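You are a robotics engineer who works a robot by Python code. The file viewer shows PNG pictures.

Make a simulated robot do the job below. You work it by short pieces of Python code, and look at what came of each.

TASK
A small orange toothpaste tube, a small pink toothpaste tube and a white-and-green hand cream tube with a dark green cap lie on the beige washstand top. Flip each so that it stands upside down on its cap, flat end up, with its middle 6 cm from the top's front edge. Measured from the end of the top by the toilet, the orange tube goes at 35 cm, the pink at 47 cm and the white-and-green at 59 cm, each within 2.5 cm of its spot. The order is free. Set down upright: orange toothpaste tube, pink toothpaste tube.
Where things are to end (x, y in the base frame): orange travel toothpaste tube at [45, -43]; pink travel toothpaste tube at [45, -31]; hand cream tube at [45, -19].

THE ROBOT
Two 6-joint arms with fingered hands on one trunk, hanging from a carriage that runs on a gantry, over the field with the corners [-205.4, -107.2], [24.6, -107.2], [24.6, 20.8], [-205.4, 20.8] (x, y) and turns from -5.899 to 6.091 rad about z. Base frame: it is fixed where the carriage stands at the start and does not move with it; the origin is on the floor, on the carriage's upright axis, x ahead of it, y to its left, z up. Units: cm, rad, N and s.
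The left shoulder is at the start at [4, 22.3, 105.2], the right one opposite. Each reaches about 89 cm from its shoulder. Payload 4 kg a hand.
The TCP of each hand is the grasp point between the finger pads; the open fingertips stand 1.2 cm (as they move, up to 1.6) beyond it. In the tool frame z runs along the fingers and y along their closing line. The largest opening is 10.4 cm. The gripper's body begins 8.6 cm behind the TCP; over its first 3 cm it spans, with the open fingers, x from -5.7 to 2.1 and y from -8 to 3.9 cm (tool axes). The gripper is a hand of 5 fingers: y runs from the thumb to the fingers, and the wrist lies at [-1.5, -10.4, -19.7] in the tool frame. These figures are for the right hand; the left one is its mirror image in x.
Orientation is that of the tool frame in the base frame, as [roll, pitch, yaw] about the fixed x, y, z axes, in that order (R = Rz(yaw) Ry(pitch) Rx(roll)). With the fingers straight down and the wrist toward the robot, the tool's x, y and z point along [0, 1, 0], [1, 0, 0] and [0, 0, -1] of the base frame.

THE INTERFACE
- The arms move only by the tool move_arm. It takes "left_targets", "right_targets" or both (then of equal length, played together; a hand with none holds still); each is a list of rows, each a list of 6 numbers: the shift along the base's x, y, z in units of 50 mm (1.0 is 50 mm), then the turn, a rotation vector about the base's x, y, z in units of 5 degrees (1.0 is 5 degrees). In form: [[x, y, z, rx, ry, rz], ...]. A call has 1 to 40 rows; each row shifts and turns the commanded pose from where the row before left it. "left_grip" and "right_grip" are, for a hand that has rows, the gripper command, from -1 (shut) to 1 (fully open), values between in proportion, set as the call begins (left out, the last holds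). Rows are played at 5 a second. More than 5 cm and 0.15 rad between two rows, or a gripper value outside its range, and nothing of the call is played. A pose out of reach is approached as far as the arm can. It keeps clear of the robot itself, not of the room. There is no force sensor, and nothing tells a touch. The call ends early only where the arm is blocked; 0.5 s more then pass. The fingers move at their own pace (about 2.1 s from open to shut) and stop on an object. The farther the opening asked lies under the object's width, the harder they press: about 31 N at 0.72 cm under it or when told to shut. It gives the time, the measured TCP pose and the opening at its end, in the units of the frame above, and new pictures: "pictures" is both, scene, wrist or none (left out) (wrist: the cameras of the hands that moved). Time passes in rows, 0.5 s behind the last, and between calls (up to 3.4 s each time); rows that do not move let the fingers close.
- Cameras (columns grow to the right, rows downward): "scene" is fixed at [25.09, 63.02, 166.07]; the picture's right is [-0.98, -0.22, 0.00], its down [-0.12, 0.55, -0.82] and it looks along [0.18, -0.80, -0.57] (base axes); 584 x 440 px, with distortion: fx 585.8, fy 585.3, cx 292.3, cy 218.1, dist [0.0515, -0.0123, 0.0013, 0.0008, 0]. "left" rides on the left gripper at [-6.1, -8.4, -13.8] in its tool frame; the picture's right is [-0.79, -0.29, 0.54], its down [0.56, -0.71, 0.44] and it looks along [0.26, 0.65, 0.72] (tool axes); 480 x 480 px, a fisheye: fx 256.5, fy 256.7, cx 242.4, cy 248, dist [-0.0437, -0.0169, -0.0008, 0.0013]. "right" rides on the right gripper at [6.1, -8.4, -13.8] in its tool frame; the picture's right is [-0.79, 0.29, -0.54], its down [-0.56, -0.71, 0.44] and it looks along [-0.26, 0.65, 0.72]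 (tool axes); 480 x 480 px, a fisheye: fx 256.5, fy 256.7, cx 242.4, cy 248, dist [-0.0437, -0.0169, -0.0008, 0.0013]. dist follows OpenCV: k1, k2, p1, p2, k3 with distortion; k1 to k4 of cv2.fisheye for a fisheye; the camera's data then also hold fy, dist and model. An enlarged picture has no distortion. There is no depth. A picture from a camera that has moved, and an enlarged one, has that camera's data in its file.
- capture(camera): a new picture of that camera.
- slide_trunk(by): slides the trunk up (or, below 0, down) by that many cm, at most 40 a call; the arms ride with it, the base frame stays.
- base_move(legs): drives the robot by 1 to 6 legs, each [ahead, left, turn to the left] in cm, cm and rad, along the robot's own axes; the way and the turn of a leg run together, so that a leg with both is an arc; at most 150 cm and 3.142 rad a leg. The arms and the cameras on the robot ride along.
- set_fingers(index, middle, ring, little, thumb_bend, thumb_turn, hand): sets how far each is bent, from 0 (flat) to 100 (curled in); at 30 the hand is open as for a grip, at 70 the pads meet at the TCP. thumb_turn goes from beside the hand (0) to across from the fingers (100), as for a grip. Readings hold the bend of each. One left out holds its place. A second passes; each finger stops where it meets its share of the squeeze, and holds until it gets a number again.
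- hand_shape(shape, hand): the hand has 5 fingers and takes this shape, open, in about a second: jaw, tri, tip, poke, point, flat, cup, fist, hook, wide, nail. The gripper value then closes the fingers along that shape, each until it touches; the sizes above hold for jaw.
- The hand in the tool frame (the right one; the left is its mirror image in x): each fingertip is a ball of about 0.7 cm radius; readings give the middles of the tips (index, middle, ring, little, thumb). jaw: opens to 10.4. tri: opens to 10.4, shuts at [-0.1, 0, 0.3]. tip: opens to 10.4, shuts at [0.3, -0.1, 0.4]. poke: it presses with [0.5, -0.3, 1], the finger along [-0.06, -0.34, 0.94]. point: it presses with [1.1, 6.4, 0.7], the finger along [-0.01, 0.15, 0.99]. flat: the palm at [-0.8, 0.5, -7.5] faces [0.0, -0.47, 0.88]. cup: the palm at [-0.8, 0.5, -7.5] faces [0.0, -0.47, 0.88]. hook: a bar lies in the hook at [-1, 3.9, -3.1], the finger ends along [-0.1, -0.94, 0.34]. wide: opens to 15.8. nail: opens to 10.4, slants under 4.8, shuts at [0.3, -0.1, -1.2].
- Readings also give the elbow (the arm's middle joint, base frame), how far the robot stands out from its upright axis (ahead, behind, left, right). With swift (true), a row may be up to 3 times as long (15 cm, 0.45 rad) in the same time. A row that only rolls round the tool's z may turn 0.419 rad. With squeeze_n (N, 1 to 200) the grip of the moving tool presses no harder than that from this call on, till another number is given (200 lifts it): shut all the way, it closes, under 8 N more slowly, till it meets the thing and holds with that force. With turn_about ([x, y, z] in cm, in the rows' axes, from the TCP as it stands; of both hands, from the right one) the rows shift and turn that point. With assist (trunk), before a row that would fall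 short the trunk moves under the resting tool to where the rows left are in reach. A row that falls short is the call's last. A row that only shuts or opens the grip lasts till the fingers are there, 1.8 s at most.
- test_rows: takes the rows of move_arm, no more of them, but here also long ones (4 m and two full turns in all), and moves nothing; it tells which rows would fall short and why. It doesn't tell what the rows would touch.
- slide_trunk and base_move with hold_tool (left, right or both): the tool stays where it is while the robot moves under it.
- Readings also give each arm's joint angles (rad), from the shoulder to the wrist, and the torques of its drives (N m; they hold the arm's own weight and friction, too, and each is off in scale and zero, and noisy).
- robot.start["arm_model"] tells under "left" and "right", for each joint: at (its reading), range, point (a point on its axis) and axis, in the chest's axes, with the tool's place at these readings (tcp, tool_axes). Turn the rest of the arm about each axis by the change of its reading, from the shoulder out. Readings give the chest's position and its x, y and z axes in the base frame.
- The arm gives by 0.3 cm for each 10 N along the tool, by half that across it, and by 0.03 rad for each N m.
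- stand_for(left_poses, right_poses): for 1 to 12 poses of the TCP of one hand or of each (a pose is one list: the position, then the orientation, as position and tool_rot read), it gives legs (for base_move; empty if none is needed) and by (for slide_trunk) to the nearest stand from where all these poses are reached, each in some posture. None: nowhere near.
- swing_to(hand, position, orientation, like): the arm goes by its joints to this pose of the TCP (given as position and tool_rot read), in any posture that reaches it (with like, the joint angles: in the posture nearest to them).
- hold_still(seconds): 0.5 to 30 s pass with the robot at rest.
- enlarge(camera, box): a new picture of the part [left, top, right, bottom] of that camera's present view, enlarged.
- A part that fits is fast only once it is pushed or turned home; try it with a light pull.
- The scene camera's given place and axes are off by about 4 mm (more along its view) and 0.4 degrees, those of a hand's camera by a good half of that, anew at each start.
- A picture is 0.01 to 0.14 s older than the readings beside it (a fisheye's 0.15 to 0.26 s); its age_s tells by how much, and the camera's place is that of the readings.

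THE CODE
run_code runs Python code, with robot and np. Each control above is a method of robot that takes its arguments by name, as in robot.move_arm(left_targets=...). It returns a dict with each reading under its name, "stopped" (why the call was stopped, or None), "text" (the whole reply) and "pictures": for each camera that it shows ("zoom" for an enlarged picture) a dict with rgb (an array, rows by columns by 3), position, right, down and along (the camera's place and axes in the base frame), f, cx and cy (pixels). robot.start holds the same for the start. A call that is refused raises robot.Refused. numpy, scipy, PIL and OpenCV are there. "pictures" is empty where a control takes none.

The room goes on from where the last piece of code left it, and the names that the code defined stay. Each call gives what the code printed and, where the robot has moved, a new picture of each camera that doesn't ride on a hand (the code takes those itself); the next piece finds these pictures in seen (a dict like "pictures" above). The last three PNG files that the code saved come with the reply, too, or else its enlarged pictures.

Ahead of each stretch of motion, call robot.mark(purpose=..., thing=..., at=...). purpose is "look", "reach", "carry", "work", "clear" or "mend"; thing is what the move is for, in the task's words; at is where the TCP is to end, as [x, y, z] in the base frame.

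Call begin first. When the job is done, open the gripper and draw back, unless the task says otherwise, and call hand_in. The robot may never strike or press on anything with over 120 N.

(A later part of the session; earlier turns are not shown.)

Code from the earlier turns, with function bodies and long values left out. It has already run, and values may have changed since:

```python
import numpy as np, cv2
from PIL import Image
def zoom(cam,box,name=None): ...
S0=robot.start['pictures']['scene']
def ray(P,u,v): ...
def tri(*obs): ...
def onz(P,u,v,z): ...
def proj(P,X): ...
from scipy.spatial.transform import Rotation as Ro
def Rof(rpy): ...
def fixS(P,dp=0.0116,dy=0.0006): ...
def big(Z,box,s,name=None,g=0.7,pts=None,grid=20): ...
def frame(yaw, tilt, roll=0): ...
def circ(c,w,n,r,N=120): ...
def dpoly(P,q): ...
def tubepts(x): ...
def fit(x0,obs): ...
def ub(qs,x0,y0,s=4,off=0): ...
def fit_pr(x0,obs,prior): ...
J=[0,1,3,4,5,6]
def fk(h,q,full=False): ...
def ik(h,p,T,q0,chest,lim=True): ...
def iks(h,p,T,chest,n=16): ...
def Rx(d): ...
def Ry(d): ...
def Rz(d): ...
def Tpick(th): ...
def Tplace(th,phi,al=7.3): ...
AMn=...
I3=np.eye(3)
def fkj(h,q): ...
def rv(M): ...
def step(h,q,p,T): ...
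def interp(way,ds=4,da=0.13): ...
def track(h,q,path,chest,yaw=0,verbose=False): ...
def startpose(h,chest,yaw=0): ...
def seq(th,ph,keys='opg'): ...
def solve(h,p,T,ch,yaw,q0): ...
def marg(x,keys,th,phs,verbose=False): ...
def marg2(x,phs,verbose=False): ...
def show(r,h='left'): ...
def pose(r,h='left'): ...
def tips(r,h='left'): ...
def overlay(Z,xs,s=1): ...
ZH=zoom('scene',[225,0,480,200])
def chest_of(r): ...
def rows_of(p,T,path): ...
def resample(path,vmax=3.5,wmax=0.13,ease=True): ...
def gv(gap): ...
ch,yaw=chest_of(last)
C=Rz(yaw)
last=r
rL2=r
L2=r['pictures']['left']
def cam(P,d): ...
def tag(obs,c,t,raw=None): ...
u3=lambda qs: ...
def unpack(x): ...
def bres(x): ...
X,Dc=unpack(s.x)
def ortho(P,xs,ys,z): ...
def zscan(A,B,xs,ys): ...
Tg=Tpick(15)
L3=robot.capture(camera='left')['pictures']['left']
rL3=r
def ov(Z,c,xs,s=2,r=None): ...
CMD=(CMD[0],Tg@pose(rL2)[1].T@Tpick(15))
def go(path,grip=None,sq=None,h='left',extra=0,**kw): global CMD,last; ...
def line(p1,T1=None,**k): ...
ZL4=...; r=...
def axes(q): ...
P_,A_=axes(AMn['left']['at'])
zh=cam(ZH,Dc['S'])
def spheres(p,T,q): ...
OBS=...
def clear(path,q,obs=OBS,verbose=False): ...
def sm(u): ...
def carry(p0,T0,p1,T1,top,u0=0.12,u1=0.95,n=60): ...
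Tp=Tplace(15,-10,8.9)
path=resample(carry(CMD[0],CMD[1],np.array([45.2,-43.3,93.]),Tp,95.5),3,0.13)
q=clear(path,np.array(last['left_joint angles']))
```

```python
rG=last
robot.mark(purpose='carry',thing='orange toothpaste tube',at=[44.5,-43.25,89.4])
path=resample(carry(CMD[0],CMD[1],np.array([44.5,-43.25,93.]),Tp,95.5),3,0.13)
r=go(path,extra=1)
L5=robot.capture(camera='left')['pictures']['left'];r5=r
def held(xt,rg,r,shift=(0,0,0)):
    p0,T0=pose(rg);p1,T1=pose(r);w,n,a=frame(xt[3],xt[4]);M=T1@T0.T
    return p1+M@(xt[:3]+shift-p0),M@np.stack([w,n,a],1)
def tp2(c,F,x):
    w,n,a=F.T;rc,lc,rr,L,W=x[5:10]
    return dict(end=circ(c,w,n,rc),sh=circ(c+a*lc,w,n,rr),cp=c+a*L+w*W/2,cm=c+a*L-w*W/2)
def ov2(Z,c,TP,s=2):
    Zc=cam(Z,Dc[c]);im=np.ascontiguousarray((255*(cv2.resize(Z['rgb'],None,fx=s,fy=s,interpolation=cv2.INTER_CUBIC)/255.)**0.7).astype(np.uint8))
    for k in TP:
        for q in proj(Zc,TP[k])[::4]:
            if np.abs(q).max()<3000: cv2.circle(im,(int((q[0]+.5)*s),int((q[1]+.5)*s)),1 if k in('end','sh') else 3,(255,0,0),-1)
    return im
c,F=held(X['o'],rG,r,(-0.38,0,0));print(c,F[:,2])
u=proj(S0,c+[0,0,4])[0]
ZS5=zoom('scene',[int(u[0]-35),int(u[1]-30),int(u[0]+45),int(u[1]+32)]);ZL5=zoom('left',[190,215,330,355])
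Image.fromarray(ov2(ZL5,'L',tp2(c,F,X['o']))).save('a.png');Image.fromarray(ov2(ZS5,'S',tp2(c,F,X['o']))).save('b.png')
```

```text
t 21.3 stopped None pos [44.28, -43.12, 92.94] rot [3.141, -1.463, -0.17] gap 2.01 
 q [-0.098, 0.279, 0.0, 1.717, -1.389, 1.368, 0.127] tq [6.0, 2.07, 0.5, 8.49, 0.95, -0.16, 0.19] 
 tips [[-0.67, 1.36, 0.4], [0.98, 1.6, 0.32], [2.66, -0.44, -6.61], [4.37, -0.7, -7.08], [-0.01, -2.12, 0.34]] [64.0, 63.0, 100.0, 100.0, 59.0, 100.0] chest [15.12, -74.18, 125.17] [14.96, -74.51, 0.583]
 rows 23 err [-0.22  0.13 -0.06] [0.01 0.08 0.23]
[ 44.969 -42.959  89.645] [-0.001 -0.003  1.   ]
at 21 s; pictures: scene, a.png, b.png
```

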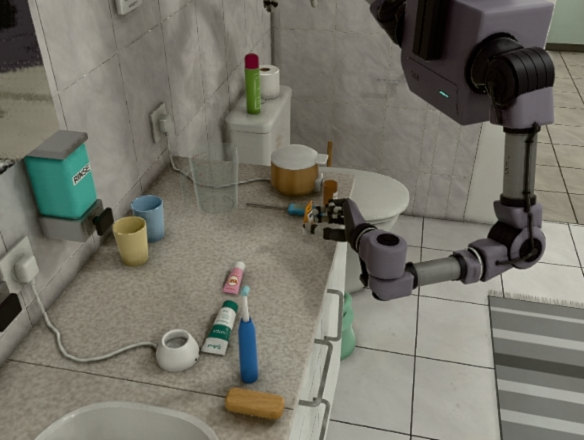

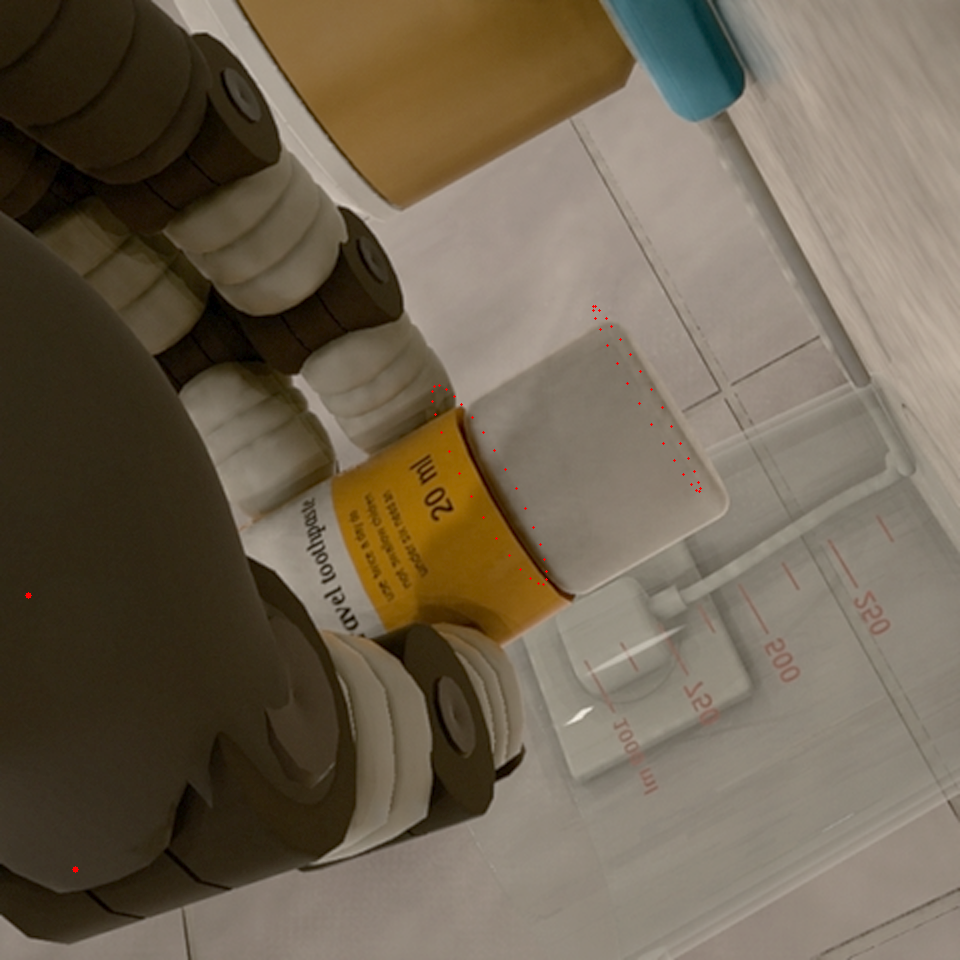

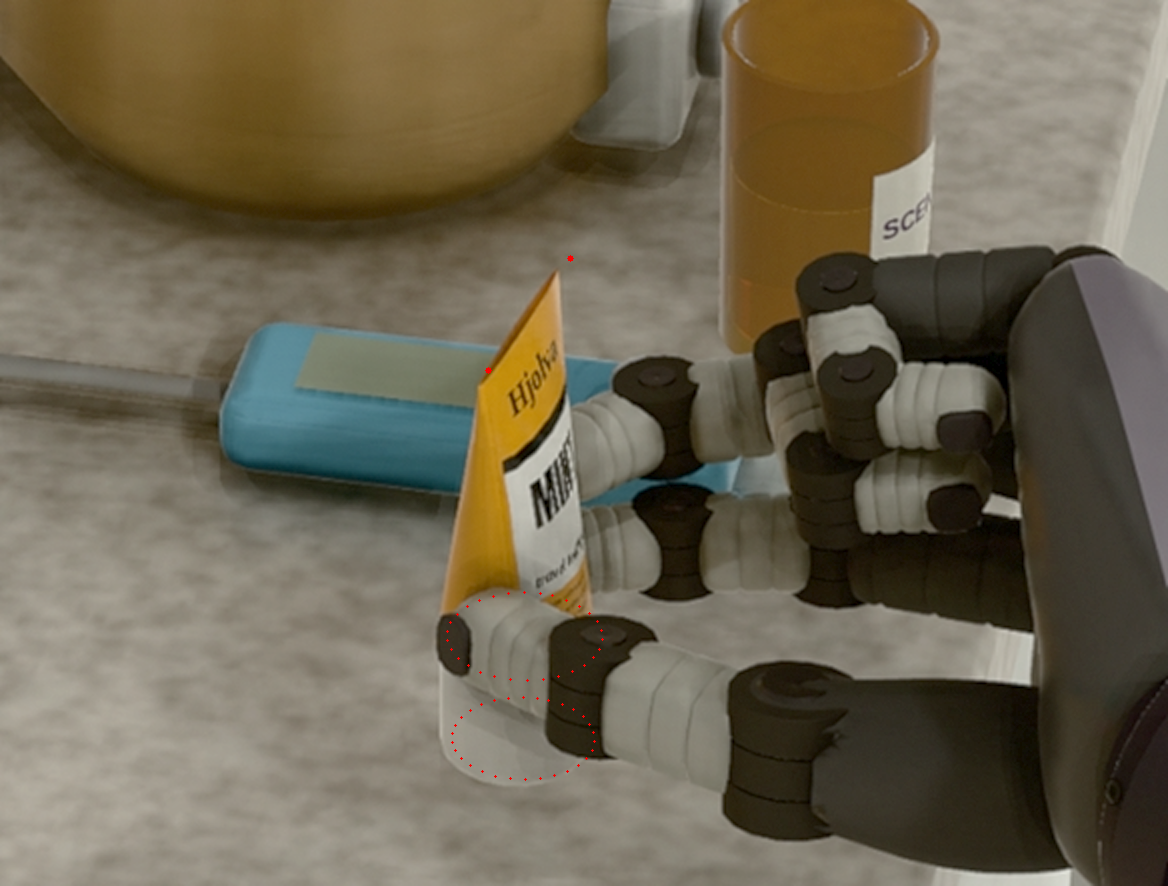

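```python
for Z,rr in((L2,rL2),(L3,rL3),(ZL4,rG),(L5,r5)):
    p,T=pose(rr);print(T.T@(Z['position']-p),T.T@Z['along'])
r=go(line(CMD[0]+[0,0,-3.5],vmax=1.2),extra=1);r6=r
c,F=held(X['o'],rG,r,(-0.38,0,0));print(c,F[:,2])
u=proj(S0,c+[0,0,4])[0]
ZS6=zoom('scene',[int(u[0]-35),int(u[1]-22),int(u[0]+45),int(u[1]+40)]);ZL6=zoom('left',[190,215,330,355])
Image.fromarray(ov2(ZL6,'L',tp2(c,F,X['o']))).save('a.png');Image.fromarray(ov2(ZS6,'S',tp2(c,F,X['o']))).save('b.png')
```

```text
[ -6.058  -8.205 -13.776] [0.256 0.647 0.718]
[ -6.07   -8.335 -13.781] [0.257 0.647 0.717]
[ -6.088  -8.239 -13.642] [0.257 0.647 0.718]
[ -6.106  -8.606 -13.67 ] [0.257 0.648 0.717]
t 22.7 stopped None pos [44.4, -43.3, 89.4] rot [-3.14, -1.462, -0.172] gap 2.01 
 q [-0.108, 0.248, 0.0, 1.62, -1.401, 1.388, 0.019] tq [5.17, 1.84, -0.1, 7.65, 0.92, 0.11, 0.16] 
 tips [[-0.67, 1.36, 0.4], [0.98, 1.6, 0.32], [2.66, -0.44, -6.61], [4.37, -0.7, -7.08], [-0.01, -2.12, 0.34]] [64.0, 63.0, 100.0, 100.0, 59.0, 100.0] chest [15.11, -74.17, 125.17] [14.95, -74.51, 0.583]
 rows 6 err [-0.1  -0.05 -0.1 ] [0.03 0.13 0.24]
[ 45.085 -43.138  86.104] [-0.    -0.003  1.   ]
at 23 s; pictures: scene, a.png, b.png
```

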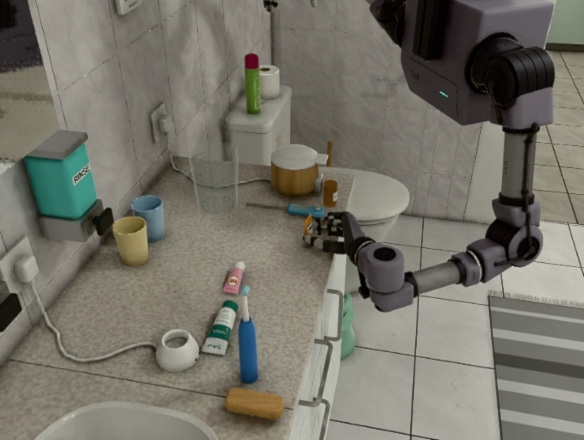

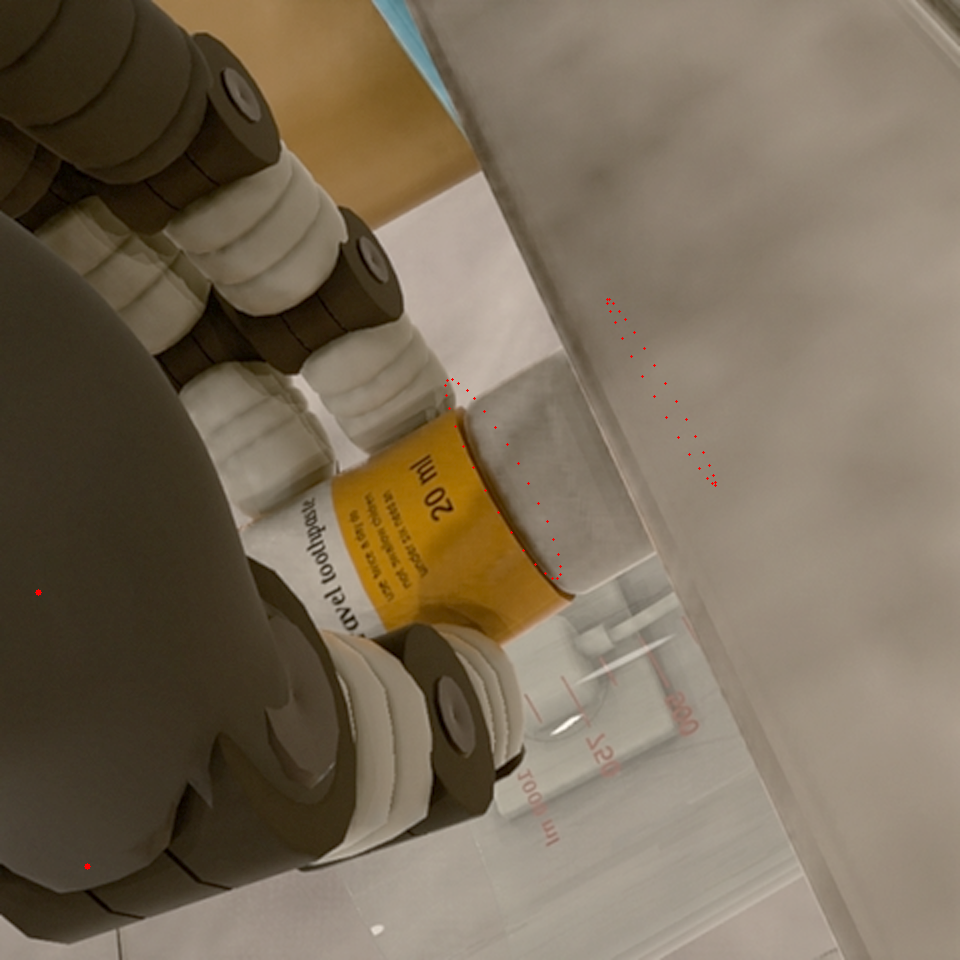

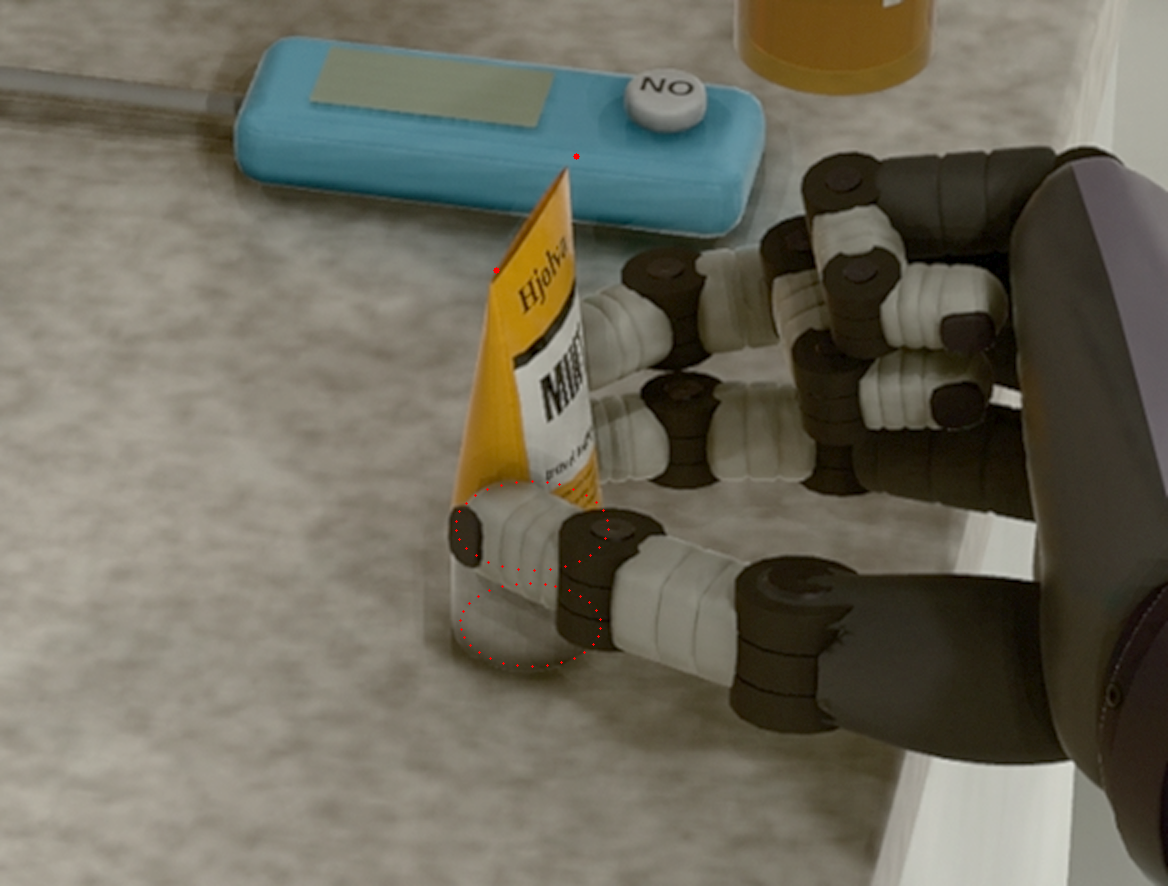

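```python
def gapest(Zh,cap,Zl,edge,c_rel):
    zh=cam(Zh,Dc['L']);zl=cam(Zl,Dc['L']);ce=[];ee=[]
    for u,v in cap:
        o,d=ray(zh,u/2,v/2);dist=np.linalg.norm((c_rel-o)[:2]);ce.append(d[2]/np.hypot(d[0],d[1])*dist)
    for u,v in edge:
        o,d=ray(zl,u/2,v/2);ee.append(d[2]/d[0]*(39.0-o[0]))
    print('cap rel cam',np.round(ce,2),'edge rel cam',np.round(ee,2),'cam',zl['position'])
c5,_=held(X['o'],rG,r5,(-0.38,0,0))
gapest(ZL5,[(624,330),(728,495)],ZL6,[(480,170),(565,350),(657,553),(800,860)],c5)
```

```text
cap rel cam [1.29 1.21] edge rel cam [1.13 1.11 1.1  1.08] cam [ 31.833 -32.046  84.822]
at 23 s; pictures: none, as the robot has not moved
```

```python
r=go([(CMD[0]+[0,0,-0.15],CMD[1])])
robot.mark(purpose='clear',thing='orange toothpaste tube',at=[39.5,-42,91])
r=go([CMD],grip=gv(5.6))
ZS7=zoom('scene',[int(u[0]-35),int(u[1]-22),int(u[0]+45),int(u[1]+40)]);ZL7=zoom('left',[190,215,330,355])
Image.fromarray(ov2(ZL7,'L',tp2(c,F,X['o']),1)).save('a.png');Image.fromarray(ov2(ZS7,'S',tp2(c,F,X['o']))).save('b.png')
```

```text
t 23.2 stopped None pos [44.41, -43.33, 89.35] rot [-3.135, -1.462, -0.177] gap 2.01 
 q [-0.108, 0.246, 0.0, 1.62, -1.401, 1.388, 0.017] tq [4.72, 1.12, 0.3, 7.0, 0.58, -0.03, 0.18] 
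 tips [[-0.67, 1.36, 0.4], [0.98, 1.6, 0.32], [2.66, -0.44, -6.61], [4.37, -0.7, -7.08], [-0.01, -2.12, 0.34]] [64.0, 63.0, 100.0, 100.0, 59.0, 100.0] chest [15.12, -74.18, 125.18] [14.95, -74.51, 0.583]
 rows 1 err [-0.09 -0.08  0.  ] [0.06 0.12 0.23]
t 24.7 stopped None pos [44.34, -43.35, 89.3] rot [-3.133, -1.463, -0.178] gap 5.61 
 q [-0.108, 0.246, 0.0, 1.618, -1.401, 1.388, 0.017] tq [4.55, 2.38, -0.23, 8.14, 0.94, 0.16, 0.18] 
 tips [[-0.91, 3.51, 0.48], [0.96, 3.53, 0.37], [2.67, -0.79, -5.62], [4.21, -1.05, -6.3], [-0.03, -3.69, 0.29]] [48.0, 48.0, 95.0, 97.0, 49.0, 100.0] chest [15.12, -74.18, 125.17] [14.96, -74.51, 0.583]
 rows 1 err [-0.16 -0.1  -0.05] [0.07 0.07 0.29]
at 25 s; pictures: scene, a.png, b.png
```

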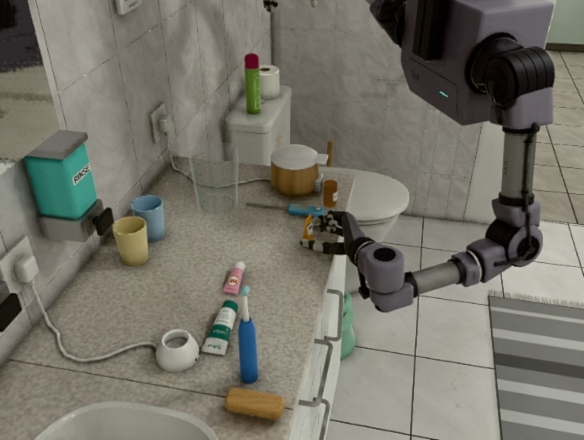

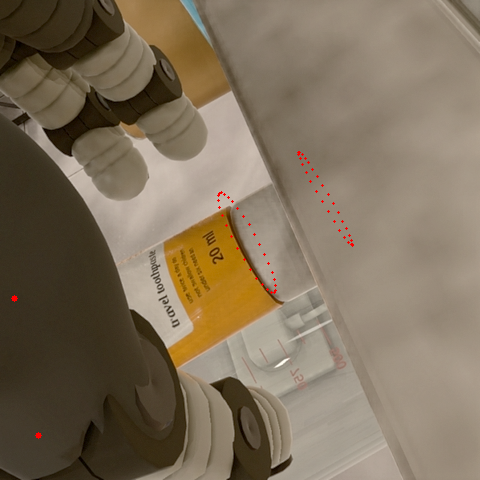

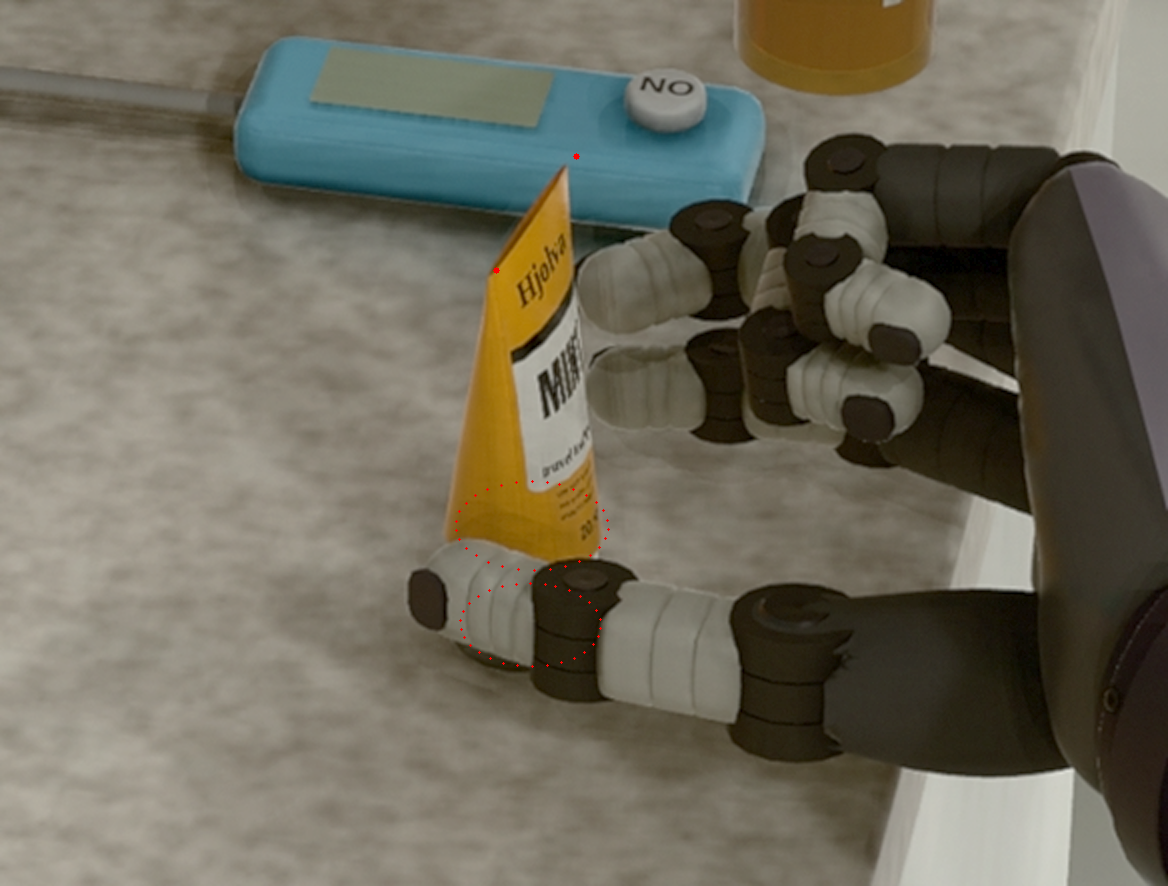

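```python
from scipy.interpolate import PchipInterpolator, CubicSpline
def flow(W,T0,T1,n=80):
    W=np.array(W,float);w=Ro.from_matrix(T1@T0.T).as_rotvec()
    d=np.r_[0,np.cumsum(np.linalg.norm(np.diff(W*[1,1,1,np.linalg.norm(w)*15],axis=0),axis=1))]
    f=PchipInterpolator(d,W,axis=0);return [(v[:3],Ro.from_rotvec(w*v[3]).as_matrix()@T0) for v in f(np.linspace(0,d[-1],n))]
_sph=spheres
def spheres(p,T,q):
    S=_sph(p,T,q)
    for n,c,r in[('ti',(-0.9,3.5,0.45),.8),('tm',(1,3.5,.35),.8),('tt',(0,-3.65,.3),.9),('ti2',(-1,4.4,-2),1.)]: S.append((n,p+T@np.array(c),r))
    return S
OBS['orange']=((45.1,-43.1),86,94.1,1.75)
p0=CMD[0];b=-np.array([CMD[1][0,2],CMD[1][1,2],0]);b/=np.linalg.norm(b)
W=[[*p0,0],[*(p0+b*3.5+[0,0,1.0]),0],[39.8,-39.5,95,0.06],[44.5,-31.5,98,0.42],[54,-28,97,0.9],[58.0,-27.75,93,1],[58.05,-27.72,89.6,1]]
path=resample(flow(W,CMD[1],Tg),3,0.135)
clear(path[2:],np.array(last['left_joint angles']));print(len(path));print(robot.test_rows(left_targets=rows_of(*CMD,path))['text'])
print([p.round(1) for p,T in path[:6]])
```

```text
joint (np.float64(0.34), array([ 0.66,  0.2 ,  1.25, -2.42,  1.5 ,  2.66]))
   orange (np.float64(2.7), 'tm', array([ 40.3, -41.5,  92.3]))
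   top:ti (np.float64(2.5), array([ 58. , -27.7,  89.6]))
   top:tm (np.float64(2.1), array([ 58. , -27.7,  89.6]))
   top:tt (np.float64(2.3), array([ 58. , -27.7,  89.6]))
23
every row is in reach
left fingertips at the last pose, as now bent (base frame): [[61.3, -28.6, 89.4], [61.3, -26.8, 89.0], [57.0, -23.7, 94.3], [56.8, -22.0, 94.6], [54.1, -27.7, 89.3]]
[array([ 43.5, -43.2,  89.5]), array([ 41.5, -42.8,  90. ]), array([ 40.3, -41.5,  92.3]), array([ 39.8, -39.9,  94.6]), array([ 40.1, -37.9,  95.9]), array([ 40.7, -36.3,  96.7])]
at 25 s; pictures: scene
```

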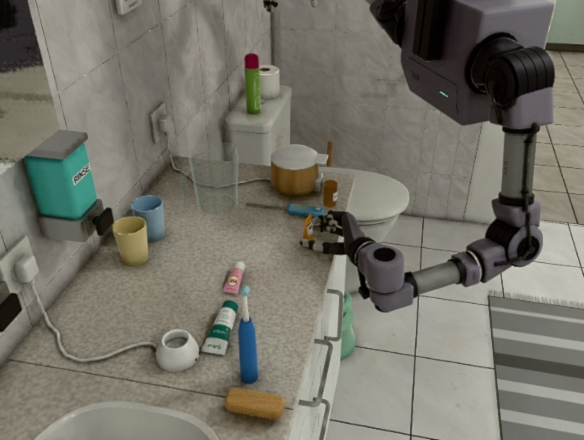

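```python
robot.mark(purpose='clear',thing='orange toothpaste tube',at=[40.3,-41.5,92.3])
r=go(path[:3])
robot.mark(purpose='reach',thing='pink toothpaste tube',at=[57.95,-27.7,87.6])
r=go(path[3:],extra=1)
ZL3=zoom('left',[190,215,330,355]);ZS3=zoom('scene',[200,205,345,305])
Image.fromarray(ov(ZL3,'L',[X['p']],2,r)).save('a.png');Image.fromarray(ov(ZS3,'S',[X['p']],2,r)).save('b.png')
p,T=pose(r);print(T.T@(ZL3['position']-p));print(tips(r))
```

```text
t 26.0 stopped None pos [40.27, -41.57, 92.45] rot [2.974, -1.445, 0.011] gap 5.61 
 q [-0.197, 0.405, 0.0, 1.759, -1.258, 1.314, 0.091] tq [4.45, 4.14, 0.26, 8.29, 0.99, 0.18, 0.06] 
 tips [[-0.91, 3.51, 0.48], [0.96, 3.53, 0.37], [2.67, -0.79, -5.62], [4.2, -1.01, -6.25], [0.01, -3.58, 0.27]] [48.0, 48.0, 95.0, 96.0, 49.0, 100.0] chest [15.11, -74.17, 125.17] [14.96, -74.51, 0.583]
 rows 3 err [ 0.01 -0.02  0.19] [ 0.03 -0.06  0.02]
t 30.4 stopped None pos [57.97, -27.72, 89.65] rot [-3.14, 0.258, 1.572] gap 5.61 
 q [0.634, 0.195, 0.0, 1.204, -2.417, 1.442, 2.615] tq [13.8, 1.72, -0.03, 8.89, 1.04, -0.45, 0.17] 
 tips [[-0.91, 3.51, 0.48], [0.96, 3.53, 0.37], [2.67, -0.79, -5.62], [4.2, -1.01, -6.25], [0.01, -3.58, 0.27]] [48.0, 48.0, 95.0, 96.0, 49.0, 100.0] chest [15.12, -74.19, 125.18] [14.96, -74.51, 0.583]
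 rows 21 err [-0.08  0.    0.05] [0.22 0.09 0.05]
[ -5.895  -8.155 -13.821]
[[ 61.48  -28.72   89.413]
 [ 61.498 -26.883  89.042]
 [ 57.184 -23.705  94.404]
 [ 56.963 -22.065  94.623]
 [ 54.39  -27.782  89.392]]
at 30 s; pictures: scene, a.png, b.png
```

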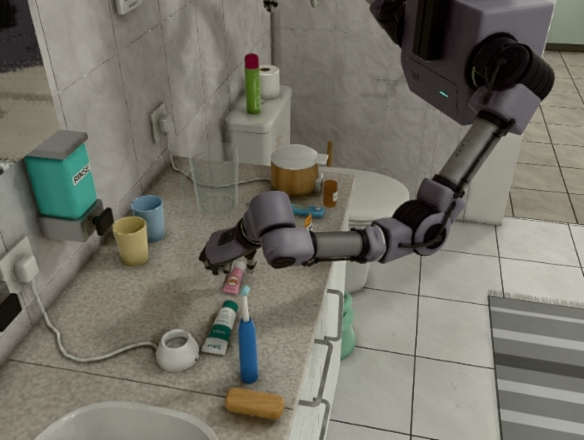

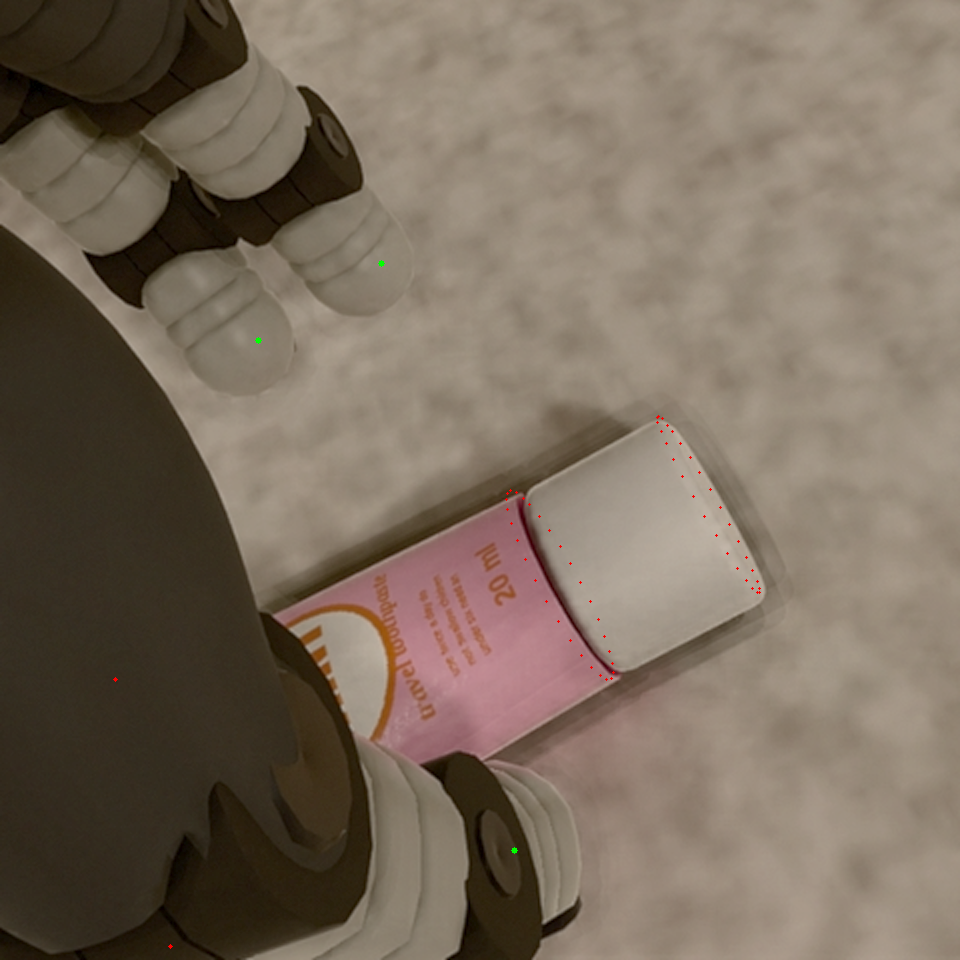

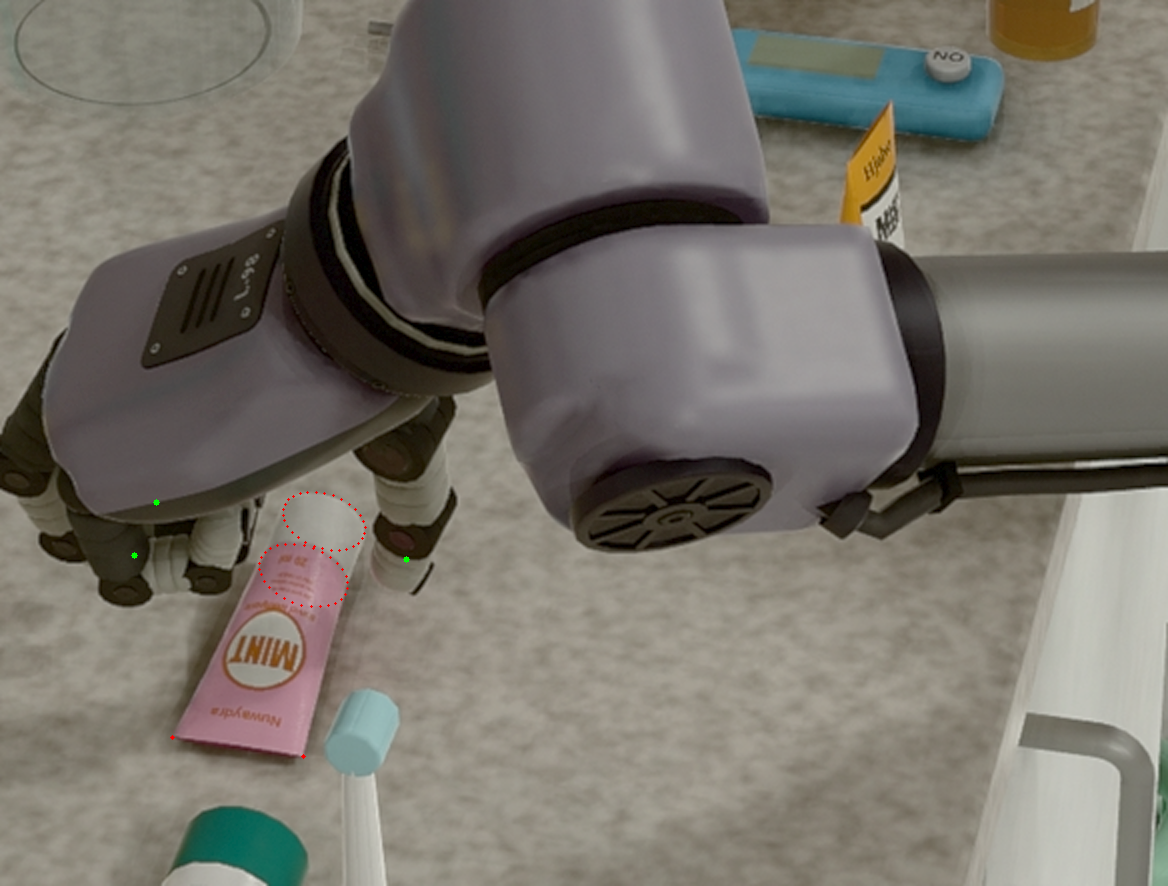

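```python
r=go(line([58.05,-27.72,87.55],Tg,vmax=2))
if r['stopped'] is None and abs(r['left_position'][2]-87.55)<0.3:
    r=go([CMD],grip=-1,sq=8);rG=r
    ZL4=zoom('left',[190,215,330,355]);ZS4=zoom('scene',[200,240,270,300])
    Image.fromarray(ov(ZL4,'L',[X['p']],2,r)).save('a.png');Image.fromarray(ov(ZS4,'S',[X['p']],2,r)).save('b.png')
    Tp=Tplace(15,-5,9.0)
    path=resample(carry(CMD[0],CMD[1],np.array([44.5,-31.3,92.5]),Tp,95.5),3,0.13)
    q=clear(path,np.array(last['left_joint angles']));clear([(np.array([44.5,-31.3,89.3]),Tp)],q)
    print(robot.test_rows(left_targets=rows_of(*CMD,path))['text'])
```

```text
t 31.7 stopped None pos [57.83, -27.69, 87.66] rot [-3.14, 0.258, 1.572] gap 5.62 
 q [0.609, 0.192, 0.0, 1.176, -2.414, 1.398, 2.583] tq [13.9, 2.58, 0.32, 8.67, 1.16, -0.34, 0.04] 
 tips [[-0.91, 3.51, 0.48], [0.96, 3.53, 0.37], [2.67, -0.79, -5.62], [4.2, -1.01, -6.25], [0.01, -3.58, 0.27]] [48.0, 48.0, 95.0, 96.0, 49.0, 100.0] chest [15.12, -74.18, 125.17] [14.95, -74.51, 0.583]
 rows 4 err [-0.22  0.03  0.11] [0.22 0.09 0.05]
t 33.8 stopped None pos [57.82, -27.66, 87.67] rot [-3.14, 0.258, 1.572] gap 2.02 
 q [0.609, 0.192, 0.0, 1.176, -2.414, 1.398, 2.583] tq [13.88, 1.34, 0.05, 9.0, 1.04, -0.29, 0.19] 
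 tips [[-0.67, 1.32, 0.39], [1.01, 1.53, 0.37], [2.68, -0.69, -6.1], [4.23, -0.98, -6.64], [0.02, -2.26, 0.31]] [65.0, 64.0, 99.0, 100.0, 59.0, 100.0] chest [15.12, -74.18, 125.17] [14.96, -74.51, 0.583]
 rows 1 err [-0.23  0.06  0.12] [0.22 0.09 0.05]
   joint (np.float64(0.36), array([ 0.65,  0.21,  1.3 , -2.4 ,  1.51,  2.64]))
   top:ti (np.float64(1.5), array([ 58. , -27.7,  88.6]))
   top:tm (np.float64(1.1), array([ 58. , -27.7,  88.6]))
   top:tt (np.float64(1.3), array([ 58. , -27.7,  88.6]))
   orange (np.float64(5.0), 'ti2', array([ 46.1, -30.9,  94.6]))
   joint (np.float64(0.61), array([ 0.05,  0.42,  1.36, -1.21,  1.4 , -0.07]))
   top:idxk (np.float64(2.2), array([ 44.5, -31.3,  89.3]))
   top:idx (np.float64(1.4), array([ 44.5, -31.3,  89.3]))
   top:thb (np.float64(1.8), array([ 44.5, -31.3,  89.3]))
   top:th (np.float64(2.3), array([ 44.5, -31.3,  89.3]))
   top:ti (np.float64(1.5), array([ 44.5, -31.3,  89.3]))
   orange (np.float64(5.4), 'ti2', array([ 44.5, -31.3,  89.3]))
   top:tt (np.float64(2.3), array([ 44.5, -31.3,  89.3]))
   top:ti2 (np.float64(1.4), array([ 44.5, -31.3,  89.3]))
every row is in reach
left fingertips at the last pose, as now bent (base frame): [[44.5, -32.7, 91.8], [44.7, -32.8, 93.4], [38.6, -30.1, 95.7], [38.3, -29.8, 97.3], [44.8, -29.1, 92.4]]
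at 34 s; pictures: scene, a.png, b.png
```

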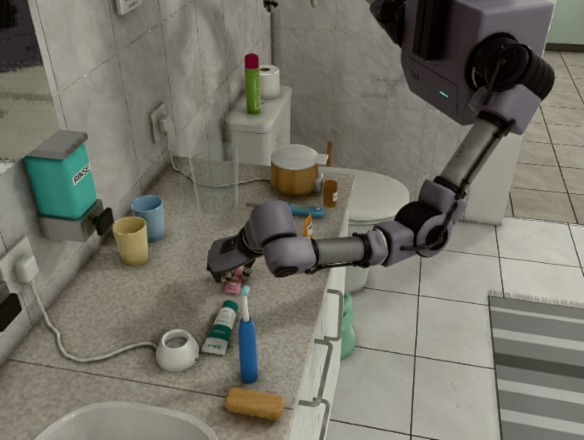

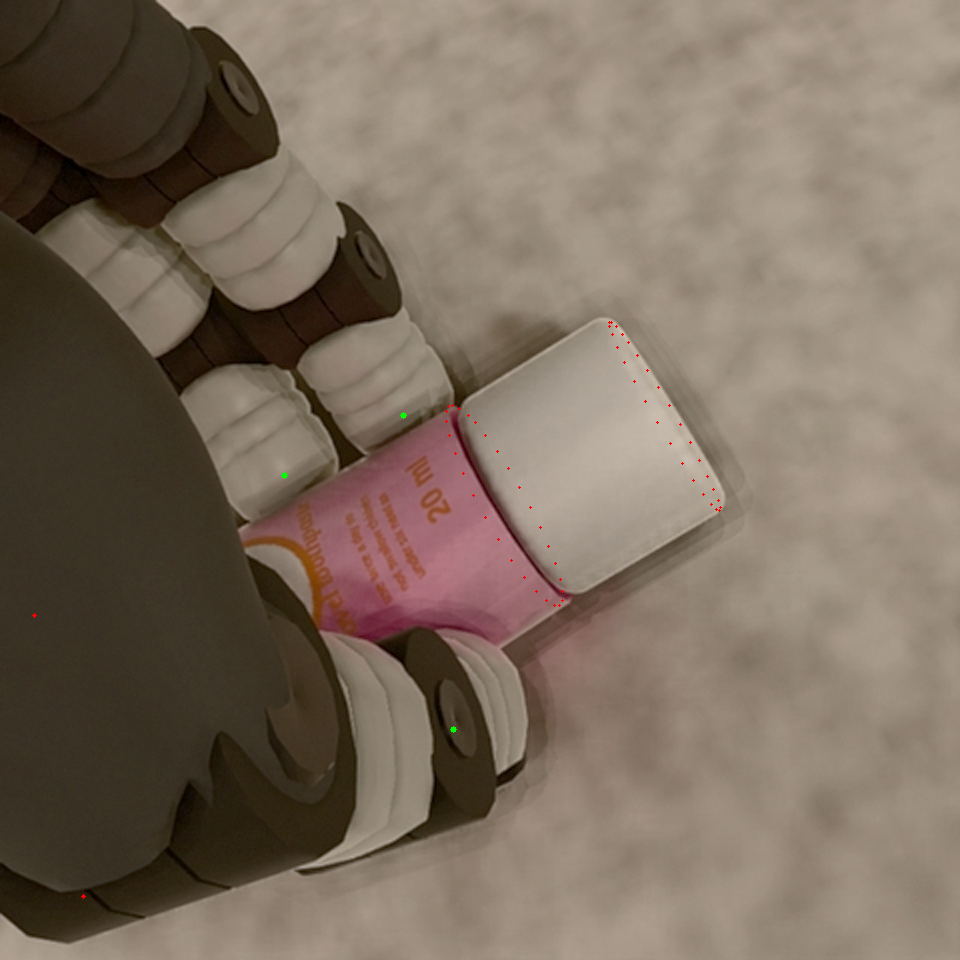

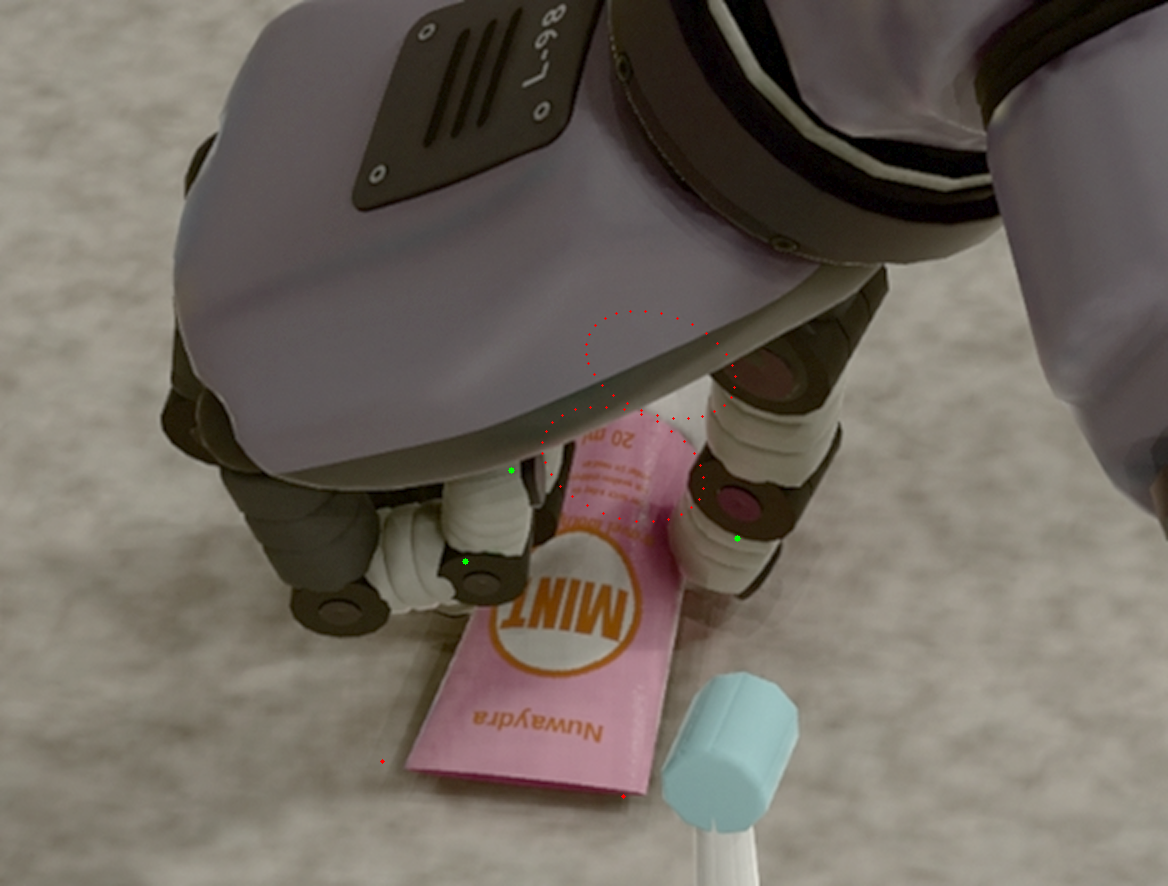

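```python
xpk=X['p'].copy();xpk[3]+=np.radians(1.8);xpk[0]-=0.08
Tp=Rz(-5-90)@Rx(99.0)@Rz(-1.8)@Tg
robot.mark(purpose='carry',thing='pink toothpaste tube',at=[44.5,-31.3,89.35])
path=resample(carry(CMD[0],CMD[1],np.array([44.5,-31.3,92.8]),Tp,95.5),3,0.13)
r=go(path,extra=1);r5=r
c,F=held(xpk,rG,r);print(c,F[:,2])
u=proj(S0,c+[0,0,4])[0]
ZS5=zoom('scene',[int(u[0]-35),int(u[1]-25),int(u[0]+45),int(u[1]+37)]);ZL5=zoom('left',[190,215,330,355])
Image.fromarray(ov2(ZL5,'L',tp2(c,F,X['p']))).save('a.png');Image.fromarray(ov2(ZS5,'S',tp2(c,F,X['p']))).save('b.png')
```

```text
t 38.8 stopped None pos [44.16, -31.32, 92.73] rot [-2.848, -1.462, -0.371] gap 2.0 
 q [0.028, 0.468, 0.0, 1.485, -1.196, 1.346, 0.012] tq [7.14, 5.96, -0.17, 7.64, 1.05, 0.01, 0.34] 
 tips [[-0.67, 1.32, 0.39], [1.01, 1.53, 0.37], [2.68, -0.49, -6.57], [4.33, -0.82, -6.97], [0.02, -2.26, 0.31]] [65.0, 64.0, 100.0, 100.0, 59.0, 100.0] chest [15.11, -74.18, 125.17] [14.96, -74.51, 0.583]
 rows 23 err [-0.34 -0.02 -0.07] [ 0.02 -0.03  0.19]
[ 44.771 -31.037  89.423] [ 0.005 -0.003  1.   ]
at 39 s; pictures: scene, a.png, b.png
```

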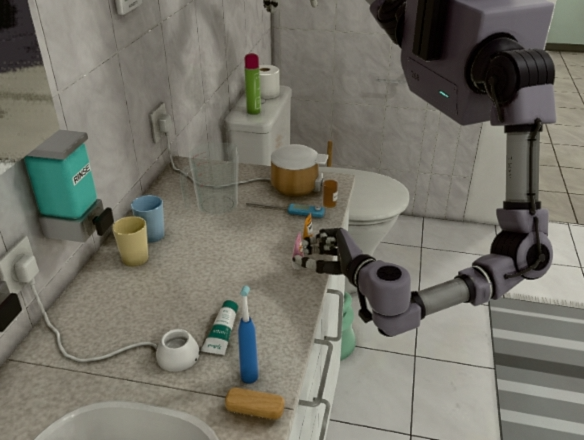

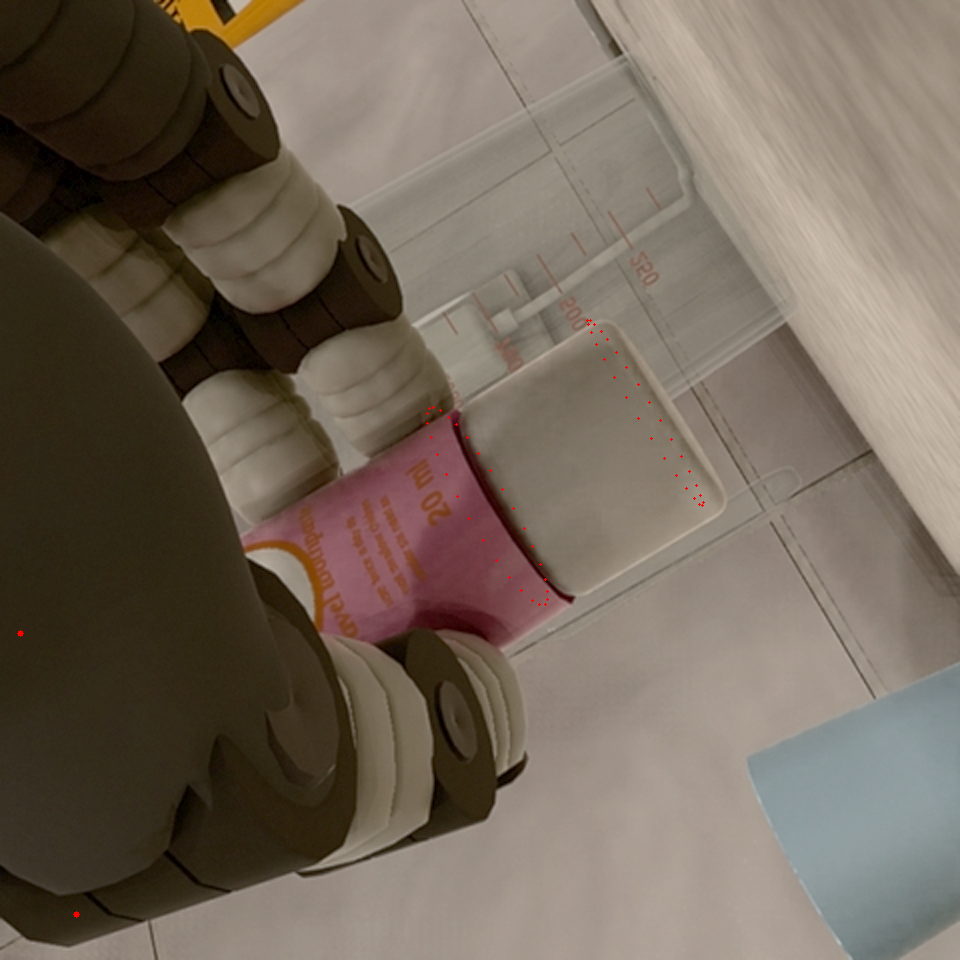

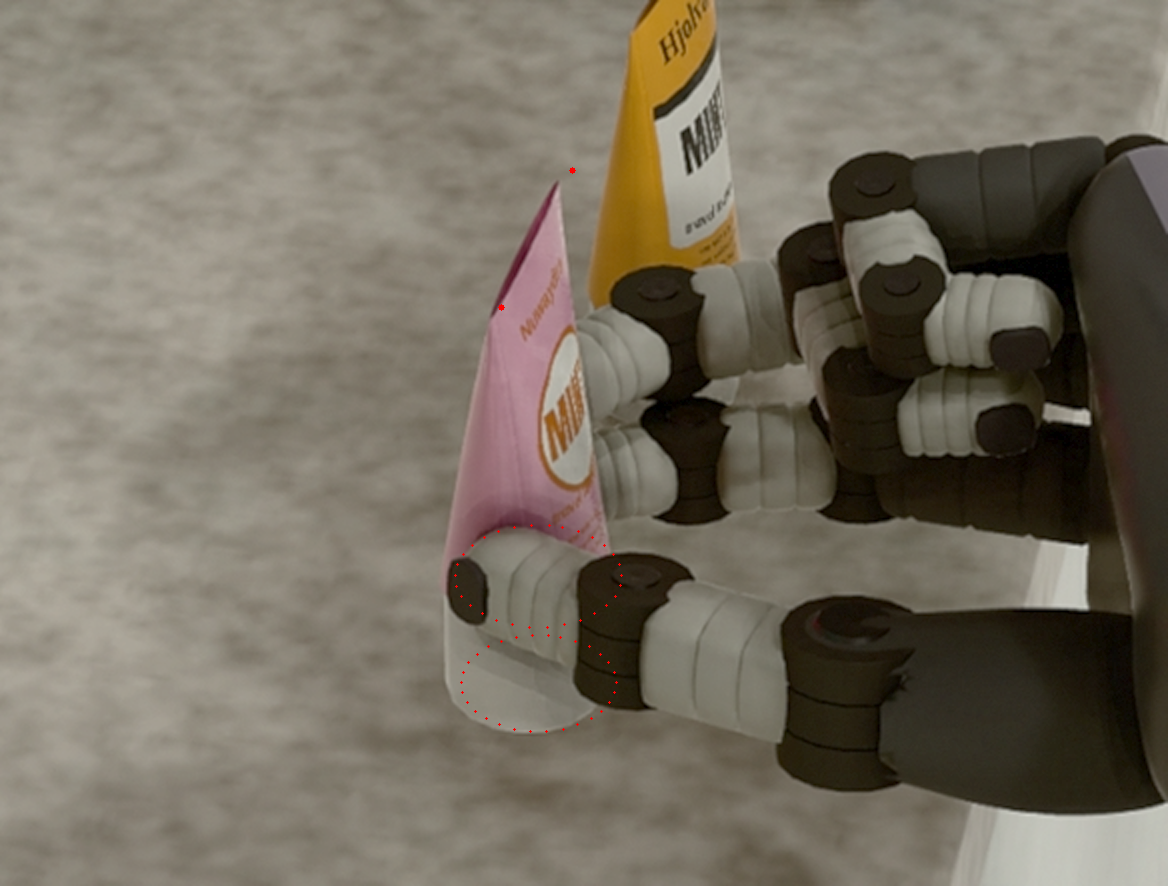

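```python
r=go(line([44.55,-31.3,89.33],vmax=1.2),extra=1)
if r['stopped'] is None and abs(r['left_position'][2]-89.33)<0.2:
    robot.mark(purpose='clear',thing='pink toothpaste tube',at=[40.3,-30,92.3])
    r=go([CMD],grip=gv(6.0))
ZS7=zoom('scene',[int(u[0]-35),int(u[1]-20),int(u[0]+45),int(u[1]+42)],'b.png');ZL7=zoom('left',[190,215,330,355],'a.png')
```

```text
t 40.2 stopped None pos [44.46, -31.38, 89.32] rot [-2.863, -1.465, -0.358] gap 2.0 
 q [0.038, 0.426, 0.0, 1.379, -1.218, 1.379, -0.082] tq [6.86, 4.63, 0.16, 6.99, 0.56, 0.06, 0.28] 
 tips [[-0.67, 1.32, 0.39], [1.01, 1.53, 0.37], [2.68, -0.49, -6.57], [4.37, -0.73, -6.94], [0.02, -2.26, 0.31]] [65.0, 64.0, 100.0, 100.0, 59.0, 100.0] chest [15.12, -74.18, 125.18] [14.96, -74.51, 0.583]
 rows 6 err [-0.09 -0.08 -0.01] [-0.13 -0.16  0.08]
t 41.8 stopped None pos [44.41, -31.27, 89.19] rot [-2.868, -1.463, -0.353] gap 6.08 
 q [0.038, 0.426, 0.0, 1.377, -1.218, 1.379, -0.082] tq [6.43, 4.98, -0.02, 8.0, 0.97, 0.14, 0.17] 
 tips [[-0.82, 3.68, 0.34], [1.01, 3.67, 0.44], [2.57, -0.63, -5.54], [4.17, -1.04, -6.23], [-0.03, -3.92, 0.29]] [47.0, 47.0, 95.0, 97.0, 47.0, 99.0] chest [15.12, -74.18, 125.17] [14.96, -74.51, 0.583]
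 rows 1 err [-0.14  0.03 -0.14] [-0.12 -0.04  0.08]
at 42 s; pictures: scene, b.png, a.png
```

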